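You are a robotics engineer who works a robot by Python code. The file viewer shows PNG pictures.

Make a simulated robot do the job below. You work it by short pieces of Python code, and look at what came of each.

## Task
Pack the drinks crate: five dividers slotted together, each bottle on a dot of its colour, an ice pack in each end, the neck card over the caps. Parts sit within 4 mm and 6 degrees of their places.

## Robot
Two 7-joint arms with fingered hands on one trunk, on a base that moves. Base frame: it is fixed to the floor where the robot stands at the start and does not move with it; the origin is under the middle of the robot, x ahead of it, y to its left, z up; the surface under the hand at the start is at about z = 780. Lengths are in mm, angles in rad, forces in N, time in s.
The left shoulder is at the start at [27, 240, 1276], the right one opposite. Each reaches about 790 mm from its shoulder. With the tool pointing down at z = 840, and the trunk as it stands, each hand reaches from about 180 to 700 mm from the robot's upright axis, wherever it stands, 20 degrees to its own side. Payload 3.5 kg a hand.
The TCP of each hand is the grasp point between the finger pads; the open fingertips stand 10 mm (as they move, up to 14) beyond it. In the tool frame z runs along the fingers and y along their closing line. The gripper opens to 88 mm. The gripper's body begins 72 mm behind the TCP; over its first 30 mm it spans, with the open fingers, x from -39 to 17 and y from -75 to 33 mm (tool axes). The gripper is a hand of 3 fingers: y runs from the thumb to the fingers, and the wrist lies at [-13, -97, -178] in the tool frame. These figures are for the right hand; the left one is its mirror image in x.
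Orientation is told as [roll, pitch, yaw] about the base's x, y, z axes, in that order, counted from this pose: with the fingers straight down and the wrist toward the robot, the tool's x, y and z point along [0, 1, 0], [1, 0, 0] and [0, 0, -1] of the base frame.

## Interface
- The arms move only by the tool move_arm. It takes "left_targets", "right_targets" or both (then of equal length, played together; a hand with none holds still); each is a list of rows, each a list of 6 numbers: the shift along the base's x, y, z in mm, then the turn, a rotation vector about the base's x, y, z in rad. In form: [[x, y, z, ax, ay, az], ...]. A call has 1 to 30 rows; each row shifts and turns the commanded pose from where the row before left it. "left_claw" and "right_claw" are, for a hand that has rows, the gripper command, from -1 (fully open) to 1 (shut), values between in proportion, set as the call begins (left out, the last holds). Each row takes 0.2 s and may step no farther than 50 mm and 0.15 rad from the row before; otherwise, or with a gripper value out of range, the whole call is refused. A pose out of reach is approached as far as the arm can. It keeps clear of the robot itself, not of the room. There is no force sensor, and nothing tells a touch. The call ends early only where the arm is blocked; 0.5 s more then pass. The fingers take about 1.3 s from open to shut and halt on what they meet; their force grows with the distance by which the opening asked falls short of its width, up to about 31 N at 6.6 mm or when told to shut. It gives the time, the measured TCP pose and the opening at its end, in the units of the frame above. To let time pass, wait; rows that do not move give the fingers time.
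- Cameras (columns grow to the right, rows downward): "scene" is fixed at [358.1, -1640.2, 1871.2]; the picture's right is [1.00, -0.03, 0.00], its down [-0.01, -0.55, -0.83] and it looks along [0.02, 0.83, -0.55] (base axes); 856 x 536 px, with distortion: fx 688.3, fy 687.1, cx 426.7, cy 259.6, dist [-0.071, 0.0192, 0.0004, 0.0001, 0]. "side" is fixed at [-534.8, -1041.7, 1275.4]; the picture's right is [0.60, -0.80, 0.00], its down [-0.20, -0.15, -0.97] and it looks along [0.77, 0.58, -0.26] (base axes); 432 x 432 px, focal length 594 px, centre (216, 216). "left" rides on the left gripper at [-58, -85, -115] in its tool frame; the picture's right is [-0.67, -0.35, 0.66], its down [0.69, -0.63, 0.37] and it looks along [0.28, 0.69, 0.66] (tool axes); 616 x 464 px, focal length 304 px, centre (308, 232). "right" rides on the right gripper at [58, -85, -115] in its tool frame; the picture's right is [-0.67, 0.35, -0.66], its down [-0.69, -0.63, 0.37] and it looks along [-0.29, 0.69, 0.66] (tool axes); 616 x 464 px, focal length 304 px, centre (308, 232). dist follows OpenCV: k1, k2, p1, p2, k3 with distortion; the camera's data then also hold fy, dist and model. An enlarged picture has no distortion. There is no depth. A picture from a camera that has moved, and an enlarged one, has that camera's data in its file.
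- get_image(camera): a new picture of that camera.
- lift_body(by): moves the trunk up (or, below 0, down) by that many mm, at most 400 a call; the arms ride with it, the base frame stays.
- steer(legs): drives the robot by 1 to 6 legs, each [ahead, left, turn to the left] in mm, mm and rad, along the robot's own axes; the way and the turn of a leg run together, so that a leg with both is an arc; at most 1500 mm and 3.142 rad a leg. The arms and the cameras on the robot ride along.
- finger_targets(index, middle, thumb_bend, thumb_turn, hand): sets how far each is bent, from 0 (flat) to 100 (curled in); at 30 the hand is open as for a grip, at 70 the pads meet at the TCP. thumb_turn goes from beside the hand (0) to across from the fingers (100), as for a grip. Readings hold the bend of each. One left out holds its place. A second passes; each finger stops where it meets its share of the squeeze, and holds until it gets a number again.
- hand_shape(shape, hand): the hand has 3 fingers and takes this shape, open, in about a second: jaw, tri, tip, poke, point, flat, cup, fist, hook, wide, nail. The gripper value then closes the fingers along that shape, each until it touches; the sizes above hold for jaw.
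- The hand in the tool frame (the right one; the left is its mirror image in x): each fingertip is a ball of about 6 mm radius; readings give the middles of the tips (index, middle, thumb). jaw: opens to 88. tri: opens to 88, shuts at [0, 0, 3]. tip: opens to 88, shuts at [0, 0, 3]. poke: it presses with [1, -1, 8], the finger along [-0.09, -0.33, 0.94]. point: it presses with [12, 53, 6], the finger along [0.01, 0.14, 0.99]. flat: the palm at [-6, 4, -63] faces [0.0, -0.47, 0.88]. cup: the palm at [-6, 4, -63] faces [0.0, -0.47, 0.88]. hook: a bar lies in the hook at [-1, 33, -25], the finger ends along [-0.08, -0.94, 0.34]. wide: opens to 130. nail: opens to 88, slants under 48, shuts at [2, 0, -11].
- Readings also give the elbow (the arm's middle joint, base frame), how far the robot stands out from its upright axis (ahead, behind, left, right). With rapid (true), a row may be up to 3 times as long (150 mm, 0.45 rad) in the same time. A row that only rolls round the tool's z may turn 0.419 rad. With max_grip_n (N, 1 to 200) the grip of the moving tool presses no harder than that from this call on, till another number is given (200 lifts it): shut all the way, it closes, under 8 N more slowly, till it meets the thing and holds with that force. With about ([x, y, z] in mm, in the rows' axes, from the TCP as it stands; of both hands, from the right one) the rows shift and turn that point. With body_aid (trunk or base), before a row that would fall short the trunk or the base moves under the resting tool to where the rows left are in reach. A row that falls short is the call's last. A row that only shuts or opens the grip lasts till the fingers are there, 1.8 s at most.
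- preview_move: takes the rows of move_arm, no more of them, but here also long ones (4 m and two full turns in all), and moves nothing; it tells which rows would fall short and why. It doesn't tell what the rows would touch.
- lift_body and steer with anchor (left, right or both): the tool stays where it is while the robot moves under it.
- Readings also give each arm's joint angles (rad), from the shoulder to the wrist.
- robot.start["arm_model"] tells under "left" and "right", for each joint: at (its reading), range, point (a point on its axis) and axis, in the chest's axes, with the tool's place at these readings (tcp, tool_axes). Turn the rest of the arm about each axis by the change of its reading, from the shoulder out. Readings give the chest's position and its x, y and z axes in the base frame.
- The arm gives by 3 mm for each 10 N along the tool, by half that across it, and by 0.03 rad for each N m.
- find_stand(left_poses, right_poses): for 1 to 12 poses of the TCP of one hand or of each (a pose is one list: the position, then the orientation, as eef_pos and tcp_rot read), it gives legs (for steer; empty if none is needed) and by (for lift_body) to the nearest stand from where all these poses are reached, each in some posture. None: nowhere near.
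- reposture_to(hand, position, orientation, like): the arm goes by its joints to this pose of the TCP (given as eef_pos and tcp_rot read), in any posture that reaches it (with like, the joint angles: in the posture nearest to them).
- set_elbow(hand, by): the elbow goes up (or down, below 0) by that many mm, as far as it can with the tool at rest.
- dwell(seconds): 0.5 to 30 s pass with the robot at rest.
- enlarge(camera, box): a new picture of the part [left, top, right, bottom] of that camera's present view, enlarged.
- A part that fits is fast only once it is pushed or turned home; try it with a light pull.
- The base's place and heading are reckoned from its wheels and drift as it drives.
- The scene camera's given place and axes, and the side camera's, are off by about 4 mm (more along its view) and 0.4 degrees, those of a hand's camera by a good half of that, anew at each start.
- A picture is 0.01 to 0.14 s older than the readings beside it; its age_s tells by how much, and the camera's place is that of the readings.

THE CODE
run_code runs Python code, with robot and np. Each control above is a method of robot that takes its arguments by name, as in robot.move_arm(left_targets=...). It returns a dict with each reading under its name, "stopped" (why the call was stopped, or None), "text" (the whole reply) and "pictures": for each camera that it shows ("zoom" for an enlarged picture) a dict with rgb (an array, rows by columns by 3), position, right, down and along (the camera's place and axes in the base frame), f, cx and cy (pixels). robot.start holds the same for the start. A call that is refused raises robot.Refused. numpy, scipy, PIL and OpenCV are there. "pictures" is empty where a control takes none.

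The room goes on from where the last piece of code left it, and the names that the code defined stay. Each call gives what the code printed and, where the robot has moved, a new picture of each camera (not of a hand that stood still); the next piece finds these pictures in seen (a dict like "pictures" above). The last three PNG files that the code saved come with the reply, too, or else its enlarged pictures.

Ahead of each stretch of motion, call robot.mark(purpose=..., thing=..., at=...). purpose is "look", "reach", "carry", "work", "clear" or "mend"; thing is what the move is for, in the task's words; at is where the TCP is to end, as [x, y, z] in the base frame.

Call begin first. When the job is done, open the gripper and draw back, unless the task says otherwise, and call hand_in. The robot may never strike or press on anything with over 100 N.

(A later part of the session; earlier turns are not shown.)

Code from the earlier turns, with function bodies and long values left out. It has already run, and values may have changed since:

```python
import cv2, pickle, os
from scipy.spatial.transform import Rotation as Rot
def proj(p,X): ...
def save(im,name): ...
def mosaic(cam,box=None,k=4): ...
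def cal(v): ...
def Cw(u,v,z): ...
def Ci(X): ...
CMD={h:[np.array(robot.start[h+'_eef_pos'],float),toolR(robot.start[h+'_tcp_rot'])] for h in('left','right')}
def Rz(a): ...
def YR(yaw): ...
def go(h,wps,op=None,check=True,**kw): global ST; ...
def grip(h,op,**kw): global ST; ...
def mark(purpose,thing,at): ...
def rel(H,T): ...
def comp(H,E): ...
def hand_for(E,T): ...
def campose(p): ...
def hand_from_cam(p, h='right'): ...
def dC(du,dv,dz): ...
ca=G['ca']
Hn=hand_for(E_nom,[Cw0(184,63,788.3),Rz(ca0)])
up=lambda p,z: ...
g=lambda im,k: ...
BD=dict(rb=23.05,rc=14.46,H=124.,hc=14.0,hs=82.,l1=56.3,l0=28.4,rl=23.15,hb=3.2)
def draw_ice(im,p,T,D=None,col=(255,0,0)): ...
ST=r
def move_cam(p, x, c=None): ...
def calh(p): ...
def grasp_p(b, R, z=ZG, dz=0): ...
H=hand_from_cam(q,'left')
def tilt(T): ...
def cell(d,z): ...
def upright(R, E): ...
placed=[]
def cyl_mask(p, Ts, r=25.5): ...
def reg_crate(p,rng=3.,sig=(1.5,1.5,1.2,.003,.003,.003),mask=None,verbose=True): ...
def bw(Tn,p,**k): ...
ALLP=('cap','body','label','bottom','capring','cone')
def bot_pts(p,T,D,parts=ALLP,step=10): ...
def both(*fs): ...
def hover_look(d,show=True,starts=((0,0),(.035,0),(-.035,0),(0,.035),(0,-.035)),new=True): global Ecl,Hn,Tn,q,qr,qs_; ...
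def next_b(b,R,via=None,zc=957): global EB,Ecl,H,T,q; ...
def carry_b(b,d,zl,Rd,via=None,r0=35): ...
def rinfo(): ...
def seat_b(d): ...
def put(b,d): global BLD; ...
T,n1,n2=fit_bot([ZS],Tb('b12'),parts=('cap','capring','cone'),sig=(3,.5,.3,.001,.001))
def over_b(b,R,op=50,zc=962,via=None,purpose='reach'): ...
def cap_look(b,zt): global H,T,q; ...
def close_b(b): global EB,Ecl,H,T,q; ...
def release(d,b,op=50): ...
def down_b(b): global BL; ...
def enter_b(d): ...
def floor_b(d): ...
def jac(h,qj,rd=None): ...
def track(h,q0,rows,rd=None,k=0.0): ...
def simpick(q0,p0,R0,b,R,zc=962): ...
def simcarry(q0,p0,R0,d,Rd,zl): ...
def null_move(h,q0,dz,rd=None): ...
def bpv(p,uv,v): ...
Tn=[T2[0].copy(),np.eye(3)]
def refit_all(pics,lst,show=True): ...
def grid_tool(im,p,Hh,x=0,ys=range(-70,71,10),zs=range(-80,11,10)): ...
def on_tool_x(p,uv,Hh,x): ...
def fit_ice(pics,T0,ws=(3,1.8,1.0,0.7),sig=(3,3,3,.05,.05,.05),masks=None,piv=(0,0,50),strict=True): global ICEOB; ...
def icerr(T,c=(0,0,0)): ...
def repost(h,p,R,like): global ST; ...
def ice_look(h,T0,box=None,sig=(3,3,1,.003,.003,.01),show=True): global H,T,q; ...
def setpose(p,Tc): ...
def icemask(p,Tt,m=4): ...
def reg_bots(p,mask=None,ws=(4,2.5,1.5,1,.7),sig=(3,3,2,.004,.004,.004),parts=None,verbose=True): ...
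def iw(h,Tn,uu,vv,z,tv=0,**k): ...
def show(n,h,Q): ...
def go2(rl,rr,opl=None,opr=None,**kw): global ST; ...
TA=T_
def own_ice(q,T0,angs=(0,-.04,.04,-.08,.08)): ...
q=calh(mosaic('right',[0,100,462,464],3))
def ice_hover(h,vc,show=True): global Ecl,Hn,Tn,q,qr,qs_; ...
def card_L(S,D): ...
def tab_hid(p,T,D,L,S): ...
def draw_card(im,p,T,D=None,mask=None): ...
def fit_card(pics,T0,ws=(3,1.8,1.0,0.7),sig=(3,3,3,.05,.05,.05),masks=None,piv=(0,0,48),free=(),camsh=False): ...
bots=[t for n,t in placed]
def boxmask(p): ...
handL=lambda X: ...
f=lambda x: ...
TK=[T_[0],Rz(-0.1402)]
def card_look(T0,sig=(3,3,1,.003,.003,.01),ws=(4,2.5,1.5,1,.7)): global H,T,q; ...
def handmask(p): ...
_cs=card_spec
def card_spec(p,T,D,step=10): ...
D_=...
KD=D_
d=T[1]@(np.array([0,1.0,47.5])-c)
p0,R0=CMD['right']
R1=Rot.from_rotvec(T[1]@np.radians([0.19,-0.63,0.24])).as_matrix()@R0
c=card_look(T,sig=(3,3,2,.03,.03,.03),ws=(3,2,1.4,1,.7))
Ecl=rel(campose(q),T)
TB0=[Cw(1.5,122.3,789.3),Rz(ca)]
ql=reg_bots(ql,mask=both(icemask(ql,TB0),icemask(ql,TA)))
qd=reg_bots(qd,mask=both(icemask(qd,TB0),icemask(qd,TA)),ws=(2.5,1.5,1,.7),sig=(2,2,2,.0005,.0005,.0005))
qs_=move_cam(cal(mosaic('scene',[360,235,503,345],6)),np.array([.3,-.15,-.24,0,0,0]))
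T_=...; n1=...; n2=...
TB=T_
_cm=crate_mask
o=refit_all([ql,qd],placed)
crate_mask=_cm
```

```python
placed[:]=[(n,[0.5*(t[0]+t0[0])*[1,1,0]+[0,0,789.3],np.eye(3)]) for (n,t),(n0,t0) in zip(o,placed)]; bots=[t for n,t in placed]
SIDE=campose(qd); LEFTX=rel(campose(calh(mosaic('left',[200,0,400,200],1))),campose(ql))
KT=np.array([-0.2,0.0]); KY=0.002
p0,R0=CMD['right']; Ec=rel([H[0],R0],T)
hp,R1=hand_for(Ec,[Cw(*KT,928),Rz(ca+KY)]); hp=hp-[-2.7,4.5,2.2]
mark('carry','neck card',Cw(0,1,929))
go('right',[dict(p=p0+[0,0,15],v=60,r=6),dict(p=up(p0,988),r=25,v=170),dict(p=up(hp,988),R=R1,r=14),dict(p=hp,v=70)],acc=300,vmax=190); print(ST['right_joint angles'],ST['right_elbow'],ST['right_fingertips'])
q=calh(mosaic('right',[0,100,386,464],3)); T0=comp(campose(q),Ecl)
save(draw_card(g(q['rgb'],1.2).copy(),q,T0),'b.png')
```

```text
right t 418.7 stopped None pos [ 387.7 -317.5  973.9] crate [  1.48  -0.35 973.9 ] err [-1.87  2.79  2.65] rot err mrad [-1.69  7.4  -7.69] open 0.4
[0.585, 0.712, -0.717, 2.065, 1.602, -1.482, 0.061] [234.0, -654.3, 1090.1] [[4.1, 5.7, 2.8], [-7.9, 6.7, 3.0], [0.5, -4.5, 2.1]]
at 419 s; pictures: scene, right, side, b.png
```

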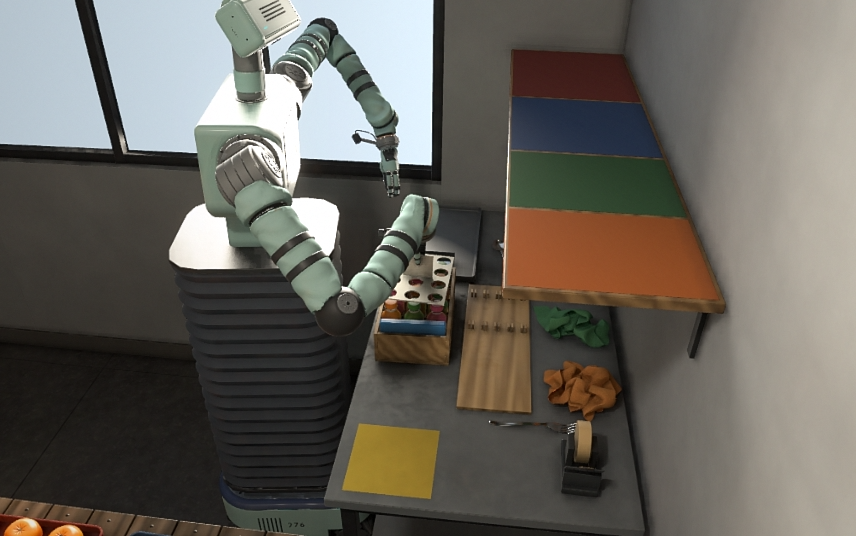

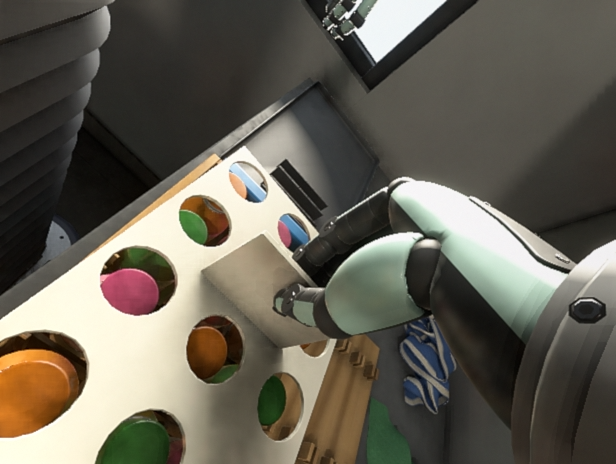

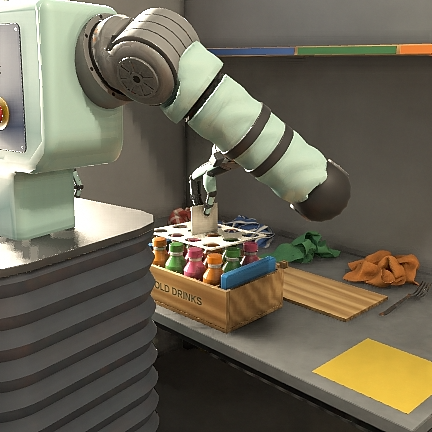

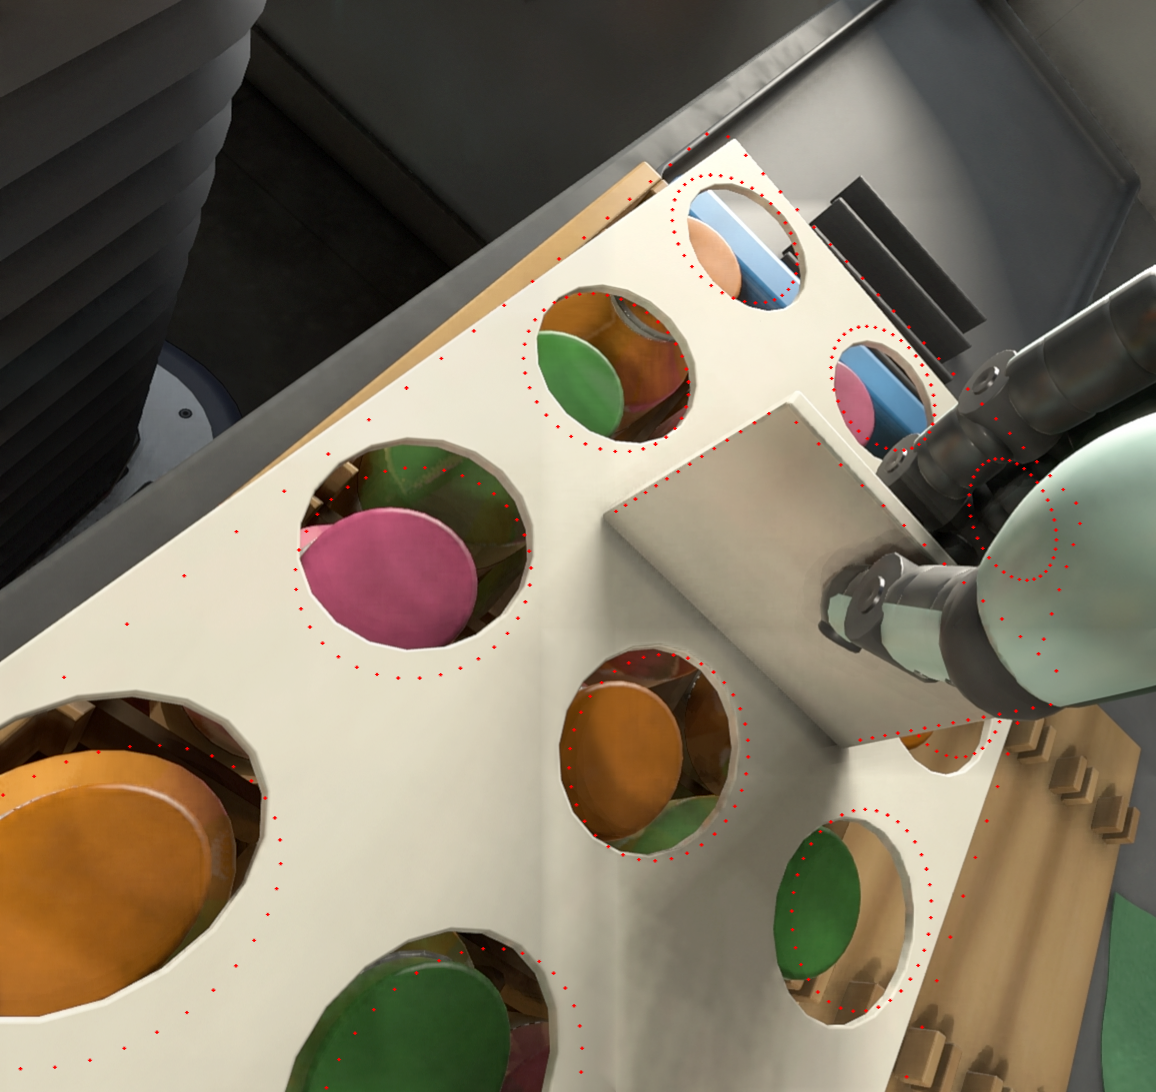

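```python
def own_card(q,T0,starts=((0,0,0),)):
    res=[]
    for a in starts:
        Rr=Rot.from_rotvec(T0[1]@np.array(a)).as_matrix(); c=T0[0]+T0[1]@[0,0,43]
        res.append(fit_card([q],[c+Rr@(T0[0]-c),Rr@T0[1]],ws=(5,3,2,1.4,1,.7),sig=(3,3,3,.06,.06,.08),piv=(0,0,43),masks=[handmask(q)]))
    return max(res,key=lambda r:r[1])
T0,n1,n2,_,_=own_card(q,T0,[(a,0,b) for a in(-.04,0,.04) for b in(-.08,-.04,0,.04,.08)]); print(n1,n2,icerr(T0)); Ecl=rel(campose(q),T0)
H=hand_from_cam(q,'right'); print('TCP in card',rel(T0,H)[0].round(1),np.degrees(Rot.from_matrix(T0[1].T@H[1]@YR(np.pi/2).T).as_rotvec()).round(2))
save(draw_card(g(q['rgb'],1.2).copy(),q,T0),'b.png')
ql=calh(mosaic('left',[200,0,400,200],4)); ql=setpose(ql,comp(campose(ql),LEFTX)); qd=setpose(cal(mosaic('side',[140,190,290,310],5)),SIDE)
save(np.hstack([draw_card(g(ql['rgb'],1.2).copy(),ql,T0)[:600],draw_card(g(qd['rgb'],1.1).copy(),qd,T0)[:600]]),'a.png')
```

```text
269 294 (array([  0.4,  -1.2, 929.9]), array([-2.23,  1.43, -3.6 ]))
TCP in card [ 0.8 -0.2 45. ] [ 2.28 -1.7   3.09]
Traceback (most recent call last):
  File "code203", line 11, in <module>
    save(np.hstack([draw_card(g(ql['rgb'],1.2).copy(),ql,T0)[:600],draw_card(g(qd['rgb'],1.1).copy(),qd,T0)[:600]]),'a.png')
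         ~~~~~~~~~^^^^^^^^^^^^^^^^^^^^^^^^^^^^^^^^^^^^^^^^^^^^^^^^^^^^^^^^^^^^^^^^^^^^^^^^^^^^^^^^^^^^^^^^^^^^^^^^^
ValueError: all the input array dimensions except for the concatenation axis must match exactly, but along dimension 0, the array at index 0 has size 600 and the array at index 1 has size 597
at 419 s; pictures: b.png
```

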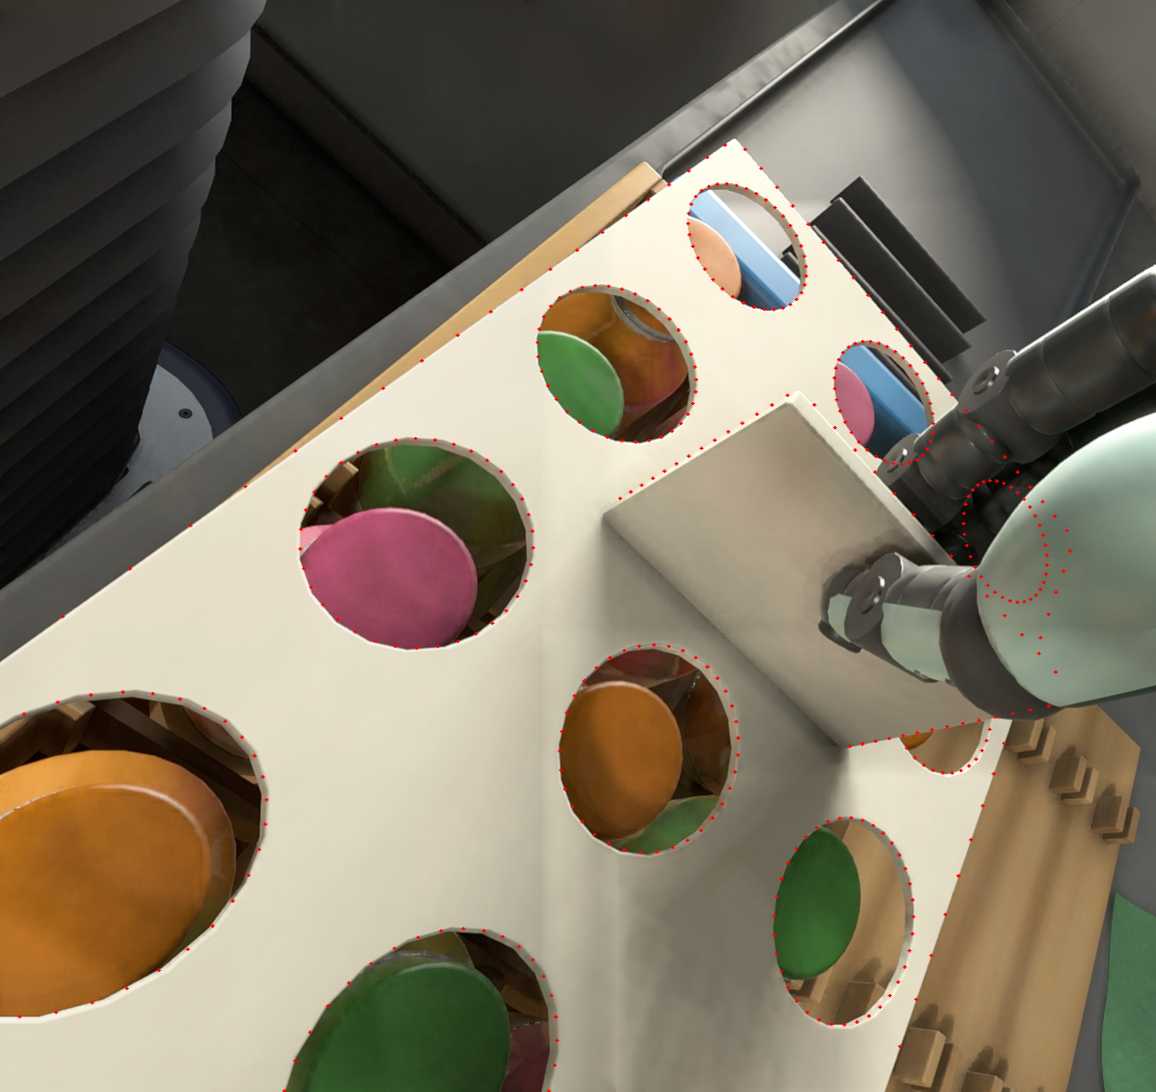

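```python
def cardmask(p,T,m=1.2):
    def f(X):
        c=T[1].T@(p['position']-T[0]); A=(X-T[0])@T[1]; out=np.zeros(len(X),bool)
        for z in (0,-KD['t']):
            t=(z-A[:,2])/(c[2]-A[:,2]); Y=A+(c-A)*t[:,None]
            du=Y[:,0]-np.clip(np.round(Y[:,0]/53),-1,1)*53; dv=Y[:,1]-(np.clip(np.round(Y[:,1]/53-.5),-2,1)+.5)*53
            out|=(t>0)&(t<1)&(np.abs(Y[:,0])<KD['hu']+m)&(np.abs(Y[:,1])<KD['hv']+m)&(np.hypot(du,dv)>KD['r']-m)
        t=-A[:,1]/(c[1]-A[:,1]); Y=A+(c-A)*t[:,None]
        return out|((t>0)&(t<1)&(np.abs(Y[:,0])<KD['tl']+3)&(Y[:,2]<KD['th']+3)&(Y[:,2]>0))
    return f
def gaps(T):
    # each cap's offset from its hole, in crate axes
    out={}
    for n,t in placed:
        A=T[1].T@(t[0]*[1,1,0]+[0,0,T[0][2]]-T[0]); c=Ci(cell(n,0)); out[n]=A[:2]-np.round(c[:2]*2)/2
    return out
def card_hover(starts=((0,0,0),(0,0,.03),(0,0,-.03),(.03,0,0),(-.03,0,0))):
    global q,ql,qd,Tn,Ecl,Hn
    q=calh(mosaic('right',[0,100,386,464],3)); T0,n1,n2,_,_=own_card(q,comp(campose(q),Ecl),starts)
    capm=cyl_mask(q,bots,23.5)
    if T0[0][2]<914: T0,n1,n2,_,_=fit_card([q],T0,ws=(2,1.4,1,.7),sig=(3,3,3,.06,.06,.08),piv=(0,0,43),masks=[both(handmask(q),capmask(q))])
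    Ecl=rel(campose(q),T0); print('  own',n1,n2,icerr(T0))
    q=reg_bots(q,mask=both(both(cardmask(q,T0),handmask(q)),lambda X:X[:,2]<895),ws=(3,2,1.4,1,.7),sig=(2.5,2.5,1.5,.002,.002,.003)); Tn=comp(campose(q),Ecl); Hn=hand_from_cam(q,'right')
    print('  own+reg',icerr(Tn),'hand-cmd',(Hn[0]-CMD['right'][0]).round(1),'TCP in card',rel(Tn,Hn)[0].round(1),np.degrees(Rot.from_matrix(Tn[1].T@Hn[1]@YR(np.pi/2).T).as_rotvec()).round(2),ST['right_fingertips'])
    ql=calh(mosaic('left',[200,0,400,200],4)); ql=setpose(ql,comp(campose(ql),LEFTX)); ql=reg_bots(ql,mask=both(cardmask(ql,Tn,3),both(icemask(ql,TB),icemask(ql,TA))),ws=(2,1.4,1,.7),sig=(1.5,1.5,1,.002,.002,.002))
    qd=setpose(cal(mosaic('side',[140,190,290,310],5)),SIDE)
    T2,n1,n2,_,_=fit_card([ql,qd],Tn,ws=(2,1.4,1,.7),sig=(2,2,2,.01,.01,.01),masks=[both(capmask(p),both(icemask(p,TA,1),icemask(p,TB,1))) for p in (ql,qd)]); print('  left+side',n1,n2,icerr(T2))
    G=gaps(Tn); print('  worst cap off its hole',sorted([(round(float(np.hypot(*v)),1),k) for k,v in G.items()])[::-1][:4])
    im=draw_card(g(q['rgb'],1.2).copy(),q,Tn)
    for t in bots:
        if np.hypot(*(q['position']-t[0])[:2])<30: continue
        L,_,_=bot_pts(q,t,BD,ALLP,6); X=t[0]+L@t[1].T; X=X[(X[:,2]>895)&~cardmask(q,Tn)(X)]
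        for u in proj(q,X): cv2.circle(im,(int(u[0]*16),int(u[1]*16)),20,(0,255,255),-1,cv2.LINE_AA,4)
    save(im,'b.png'); save(np.hstack([draw_card(g(ql['rgb'],1.2).copy(),ql,Tn,mask=capmask(ql))[:590],draw_card(g(qd['rgb'],1.1).copy(),qd,Tn,mask=capmask(qd))[:590]]),'a.png')
    return icerr(Tn)
def capmask(p):
    def f(X):
        out=np.zeros(len(X),bool); c=p['position']
        for z in np.arange(884,915.1,1.5):
            t=(z-X[:,2])/(c[2]-X[:,2]); Y=X+(c-X)*t[:,None]; r=17.0 if z>896 else 14.5
            for T in bots: out|=(t>0)&(np.hypot(*(Y[:,:2]-T[0][:2]).T)<r)
        return out
    return f
e,a=card_hover()
```

```text
own 270 294 (array([  0.4,  -1.2, 929.9]), array([-2.23,  1.43, -3.6 ]))
  right reg on bottles [0.3 1.1 0.2] [-0.2 -0.6  0.4] 144 of 147
  own+reg (array([  0.7,  -0.1, 930.2]), array([-2.24,  1.39, -3.58])) hand-cmd [-0.5  4.5  3.9] TCP in card [ 0.8 -0.2 45. ] [ 2.28 -1.7   3.08] [[4.1, 5.7, 2.8], [-7.9, 6.7, 3.0], [0.5, -4.5, 2.1]]
  left reg on bottles [-0.  -0.1  0.1] [0.1 0.4 0.1] 225 of 258
  left+side 684 879 (array([  0.6,  -0.3, 930.4]), array([-2.23,  1.41, -3.64]))
  worst cap off its hole [(7.3, 'd01'), (7.3, 'd00'), (7.1, 'd02'), (5.9, 'd30')]
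at 419 s; pictures: b.png, a.png
```

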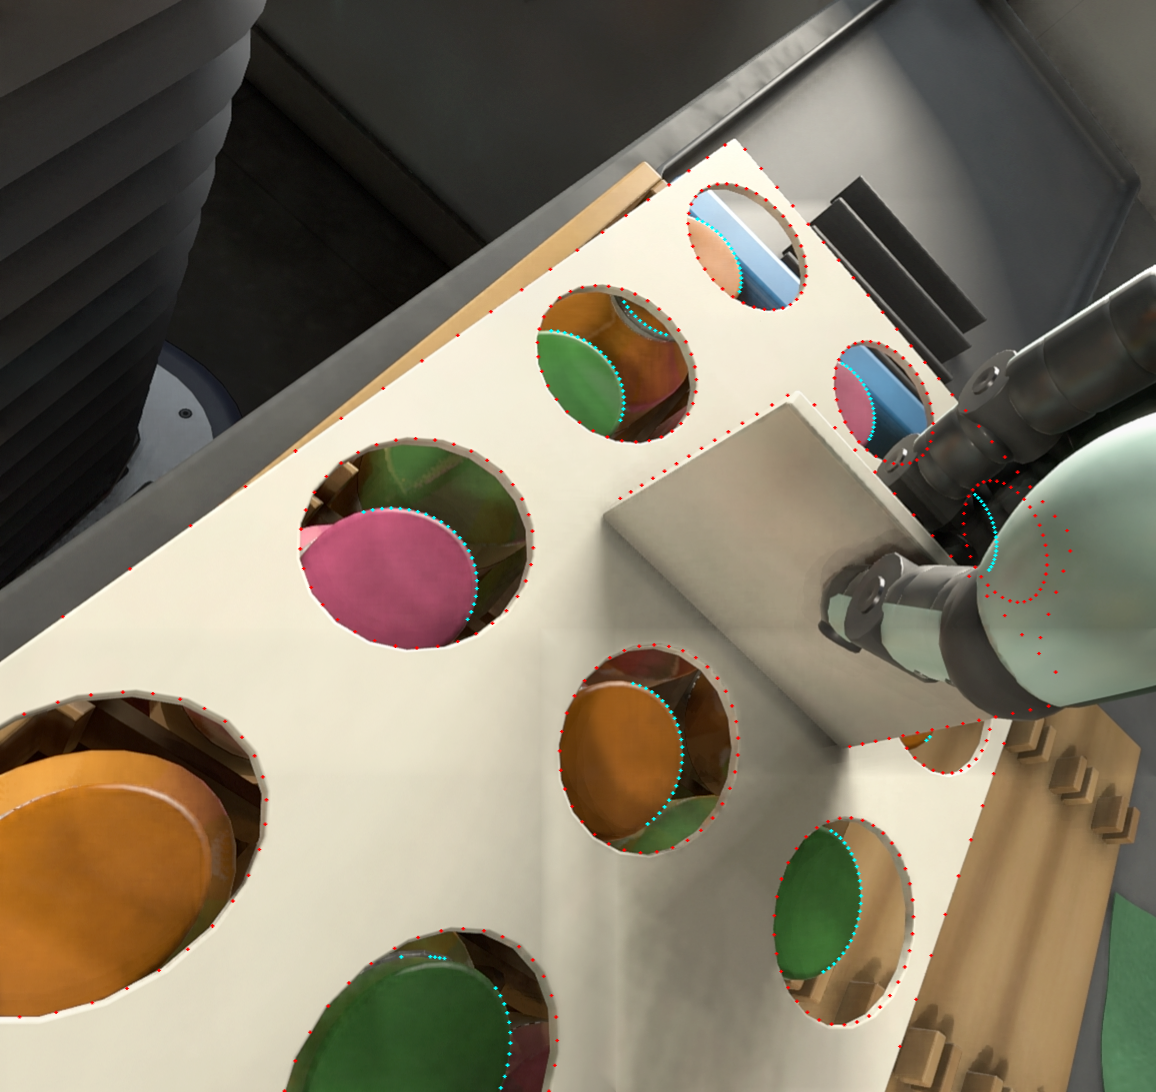

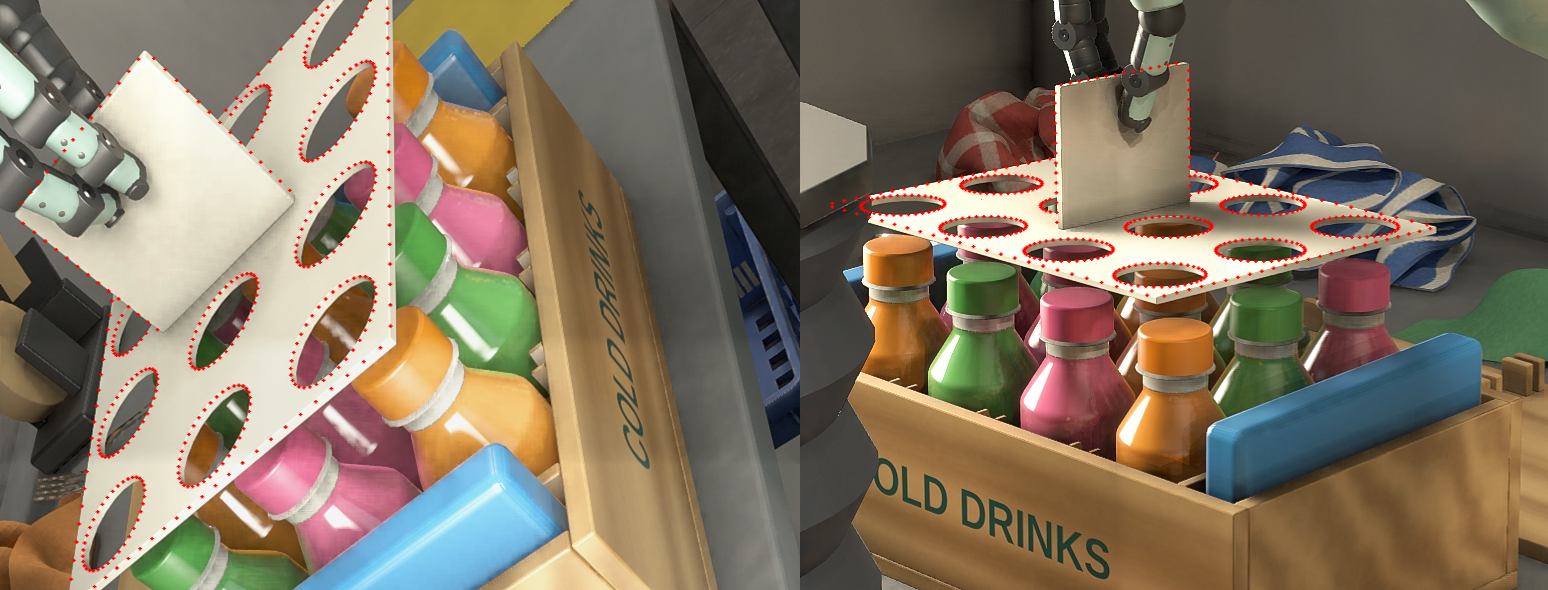

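```python
def kw(Tn,z,du=0,dv=0,yaw=0,**k):
    E_=rel(CMD['right'],Tn); p,R=hand_for(E_,[Cw(KT[0]+du,KT[1]+dv,z),Rz(ca+KY+yaw)]); return dict(p=p,R=R,**k)
go('right',[kw(Tn,920,v=50)],acc=250)
e,a=card_hover()
```

```text
right t 420.0 stopped None pos [ 385.9 -319.1  964.9] crate [ -0.12  -2.15 964.9 ] err [-1.87  2.37  3.92] rot err mrad [ 0.38  4.68 -3.58] open 0.4
  own 253 293 (array([  0.5,  -1. , 919.3]), array([-0.02, -0.02,  0.3 ]))
  right reg on bottles [-0.7  1.5  0.5] [ 0.4 -0.3  0. ] 157 of 160
  own+reg (array([ -0.4,   0.5, 919.9]), array([ 0.01, -0.04,  0.3 ])) hand-cmd [-1.1  4.7  3.9] TCP in card [ 0.8 -0.2 45. ] [ 2.45 -1.72  3.12] [[4.1, 5.7, 2.8], [-7.9, 6.7, 3.0], [0.5, -5.4, 1.4]]
  left reg on bottles [0.  0.2 0.1] [ 0.2 -0.1 -0.3] 301 of 330
  left+side 729 909 (array([ -0.5,   0.3, 920. ]), array([-0.02, -0.02,  0.29]))
  worst cap off its hole [(2.0, 'd02'), (1.8, 'd01'), (1.7, 'd20'), (1.4, 'd12')]
at 420 s; pictures: scene, right, side, b.png, a.png
```

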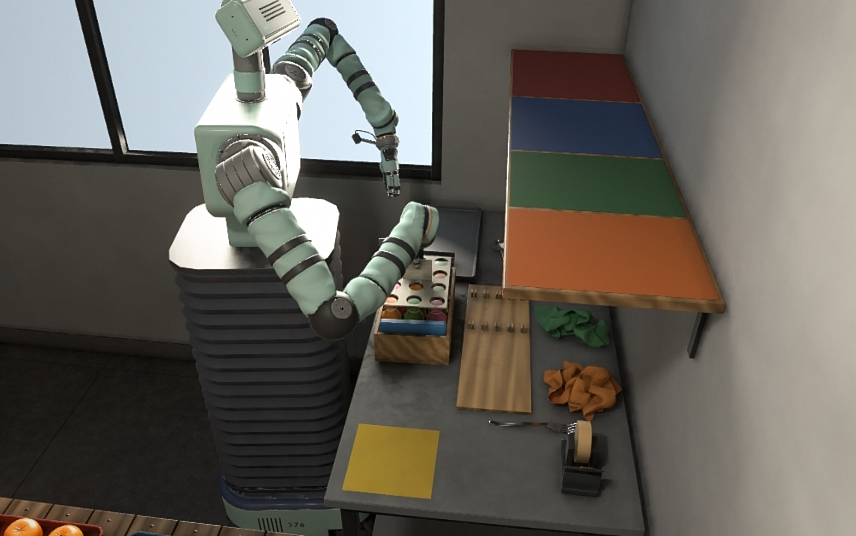

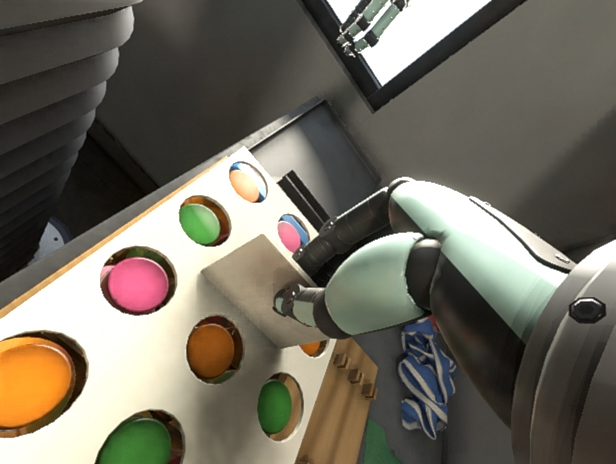

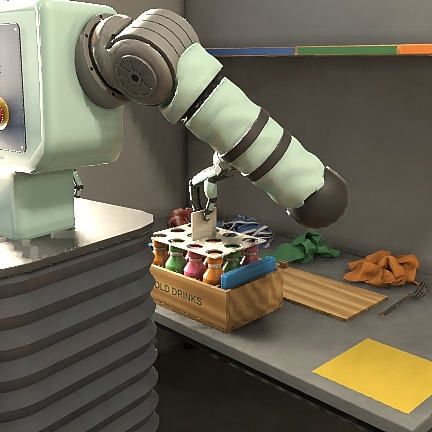

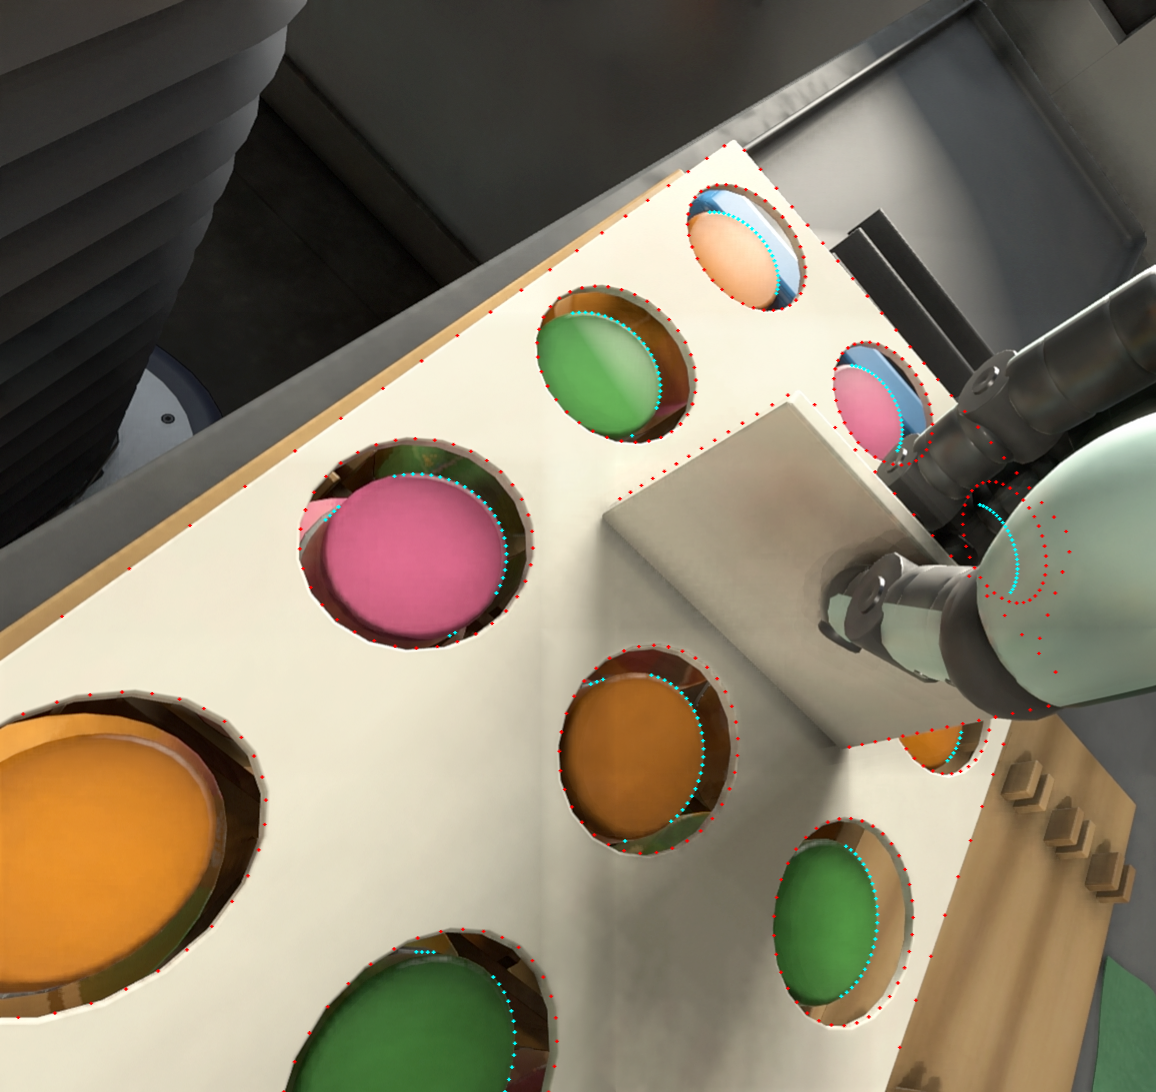

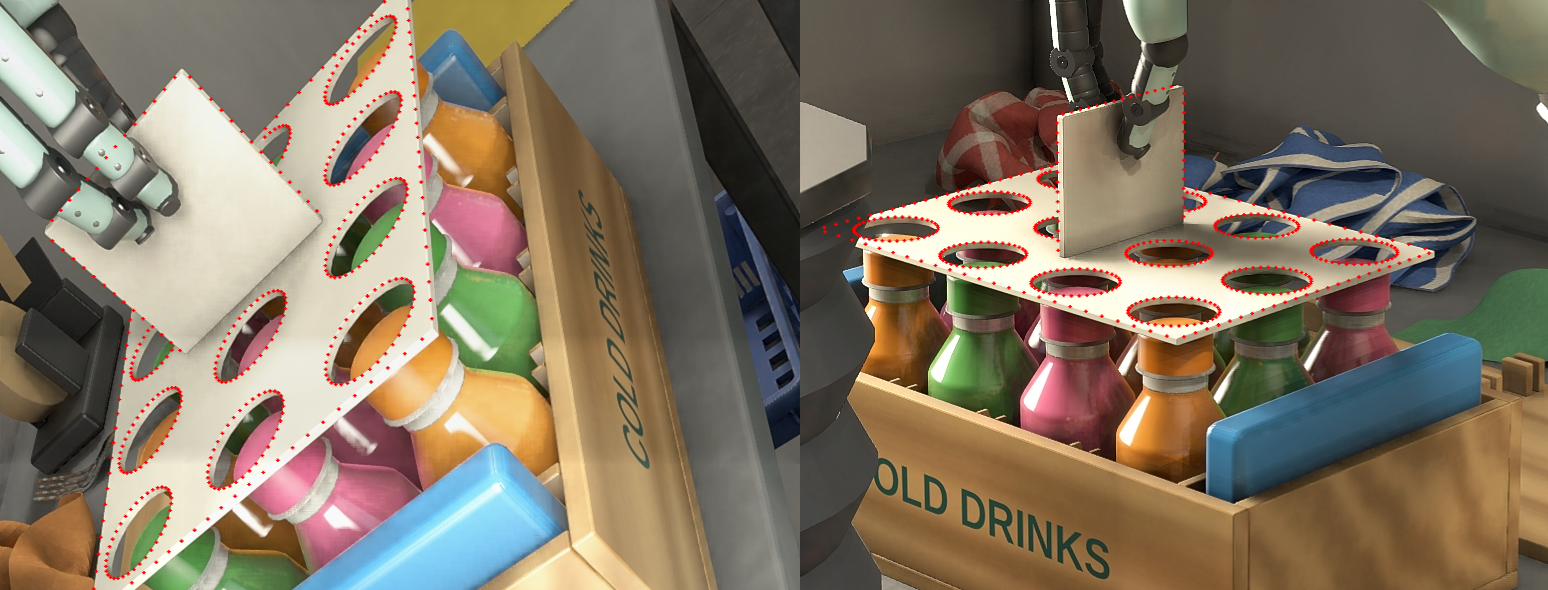

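```python
go('right',[dict(p=CMD['right'][0]+dC(0,-0.2,-14),v=30)],acc=200)
e,a=card_hover()
```

```text
right t 421.0 stopped None pos [ 385.6 -318.7  949.1] crate [ -0.46  -1.78 949.1 ] err [-2.15  2.97  2.12] rot err mrad [ 0.38  4.68 -3.58] open 0.3
  own 134 158 (array([ -1.1,  -0.2, 903.6]), array([ 0.09, -0.12, -0.29]))
  right reg on bottles [-0.1  0.1  0.7] [-0.3 -0.5 -0. ] 235 of 240
  own+reg (array([ -1.2,  -0.1, 904.3]), array([ 0.07, -0.15, -0.3 ])) hand-cmd [-2.1  4.7  2.4] TCP in card [ 0.7  0.2 45.1] [ 2.33 -1.62  3.75] [[4.1, 5.7, 2.8], [-8.1, 4.6, 3.9], [0.5, -5.4, 1.4]]
  left reg on bottles [-0.   0.1  0.2] [ 0.3  0.1 -0.3] 305 of 324
  left+side 458 529 (array([ -1.2,  -0.3, 904.8]), array([ 0.12, -0.21, -0.33]))
  worst cap off its hole [(2.7, 'd20'), (1.8, 'd30'), (1.7, 'd31'), (1.7, 'd12')]
at 421 s; pictures: scene, right, side, b.png, a.png
```

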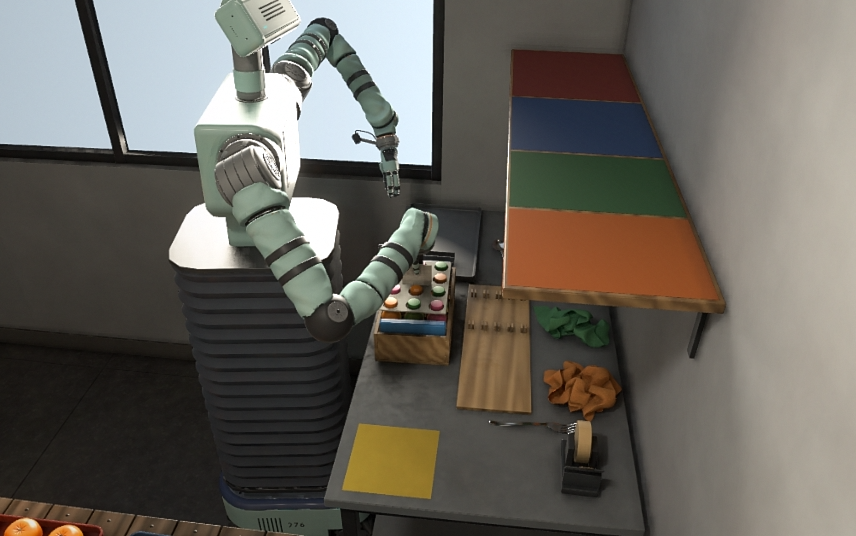

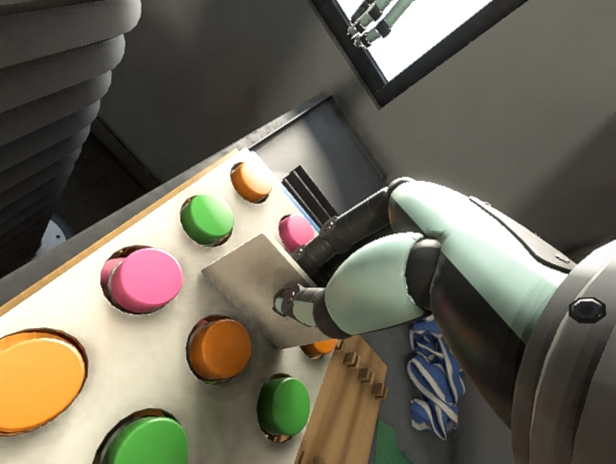

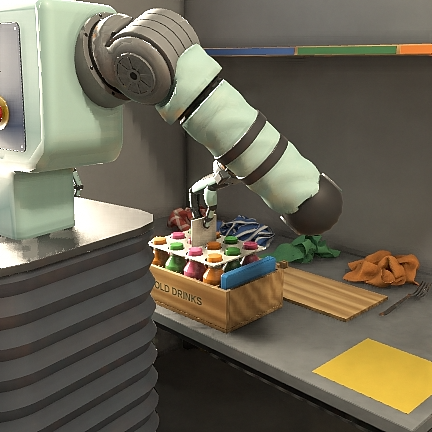

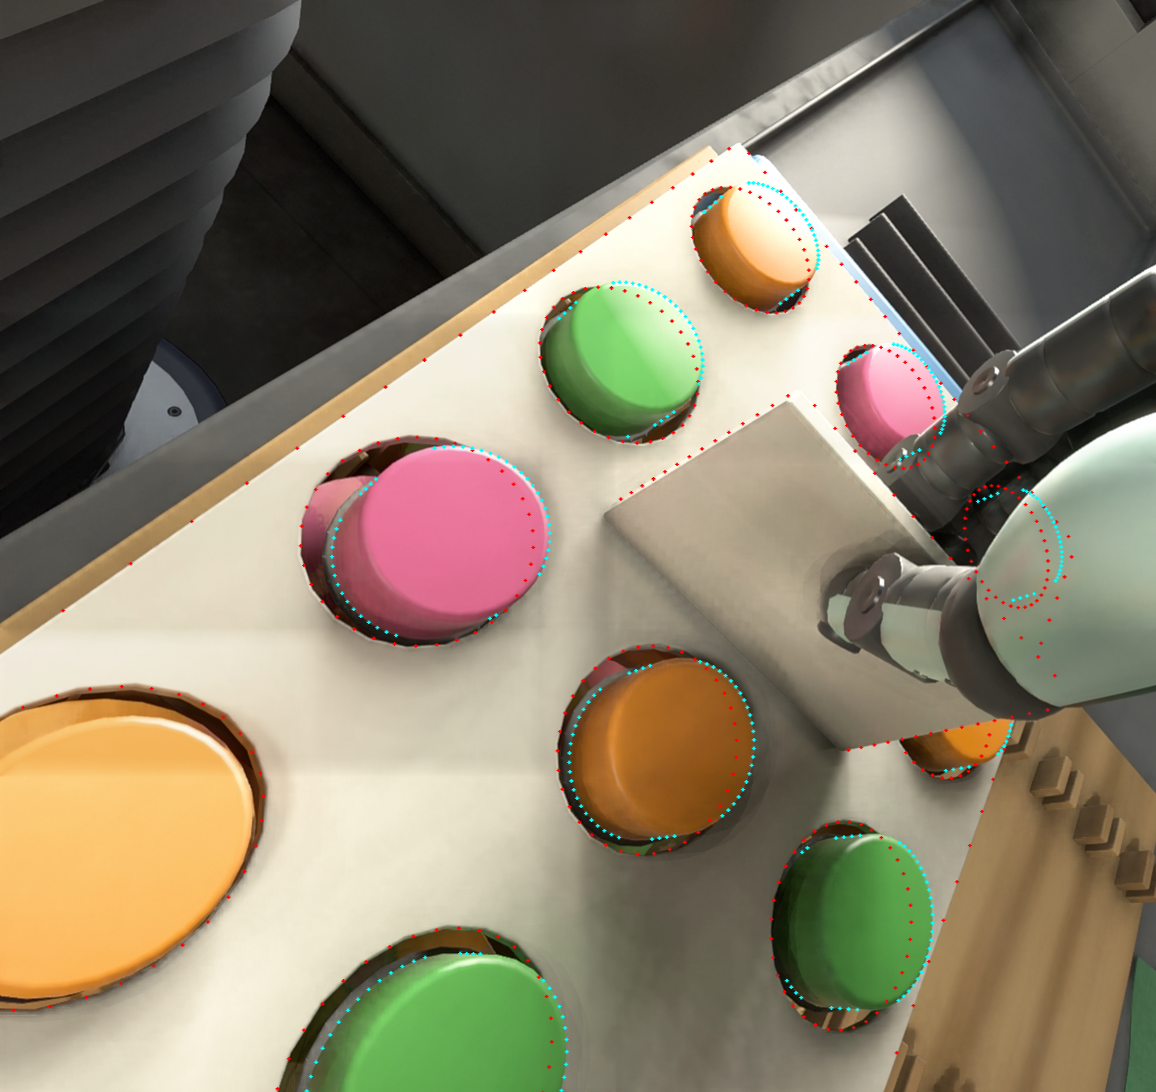

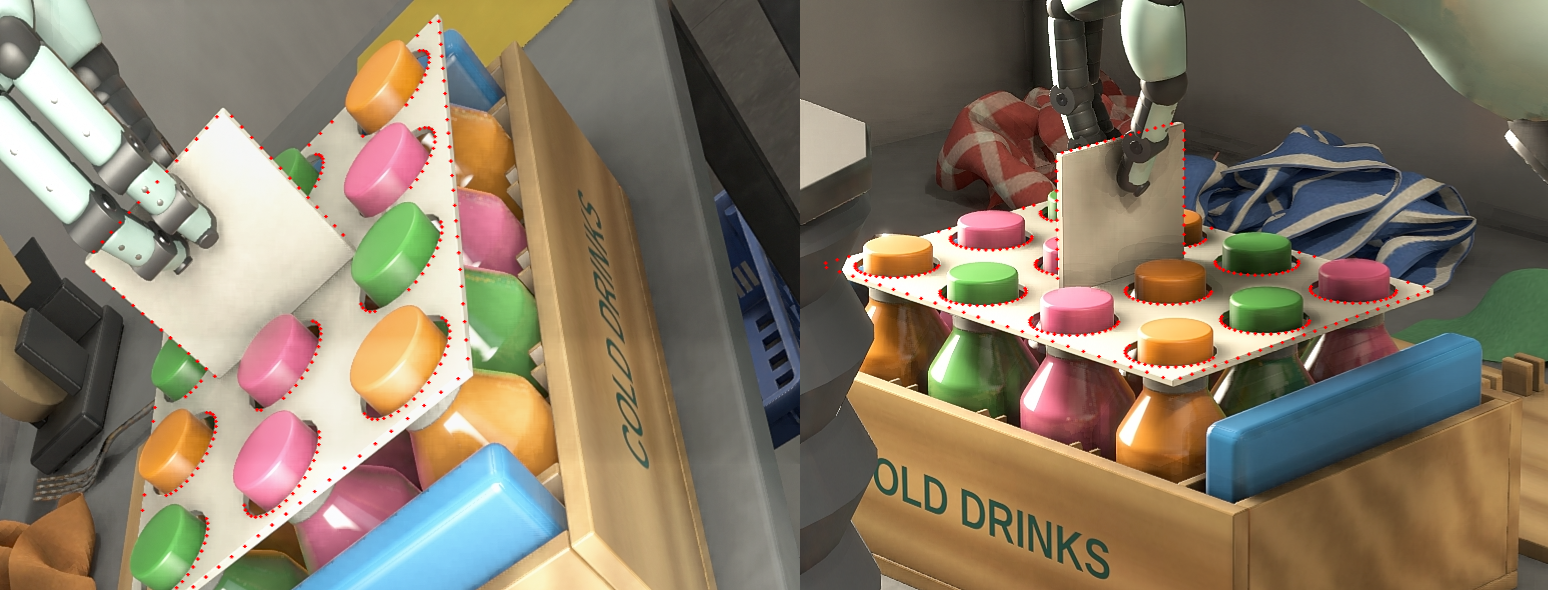

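```python
go('right',[kw(Tn,903.6,v=25,r=0.4),kw(Tn,895.5,v=25)],acc=200)
e,a=card_hover()
```

```text
right t 422.0 stopped None pos [ 385.6 -319.3  940.9] crate [ -0.4   -2.38 940.9 ] err [-3.26  2.27  2.75] rot err mrad [-0.55  5.06  0.38] open 0.3
  own 107 129 (array([  0.9,  -0.8, 896.7]), array([0.02, 0.06, 0.24]))
  right reg on bottles [-0.4  1.2 -0.2] [-1.9 -0.2 -0.5] 283 of 291
  own+reg (array([  0.4,   0. , 896.3]), array([-0.08,  0.04,  0.21])) hand-cmd [-1.5  4.9  3. ] TCP in card [ 0.6  0.3 44.9] [ 2.42 -1.73  3.79] [[4.1, 5.7, 2.8], [-8.1, 4.6, 3.9], [0.5, -5.4, 1.4]]
  left reg on bottles [ 0.  -0.1 -0. ] [-0.1  0.1 -0.1] 452 of 456
  left+side 411 457 (array([  0.3,   0.1, 896.5]), array([-0.  , -0.16,  0.15]))
  worst cap off its hole [(2.1, 'd01'), (2.0, 'd02'), (1.9, 'd10'), (1.5, 'd32')]
at 422 s; pictures: scene, right, side, b.png, a.png
```

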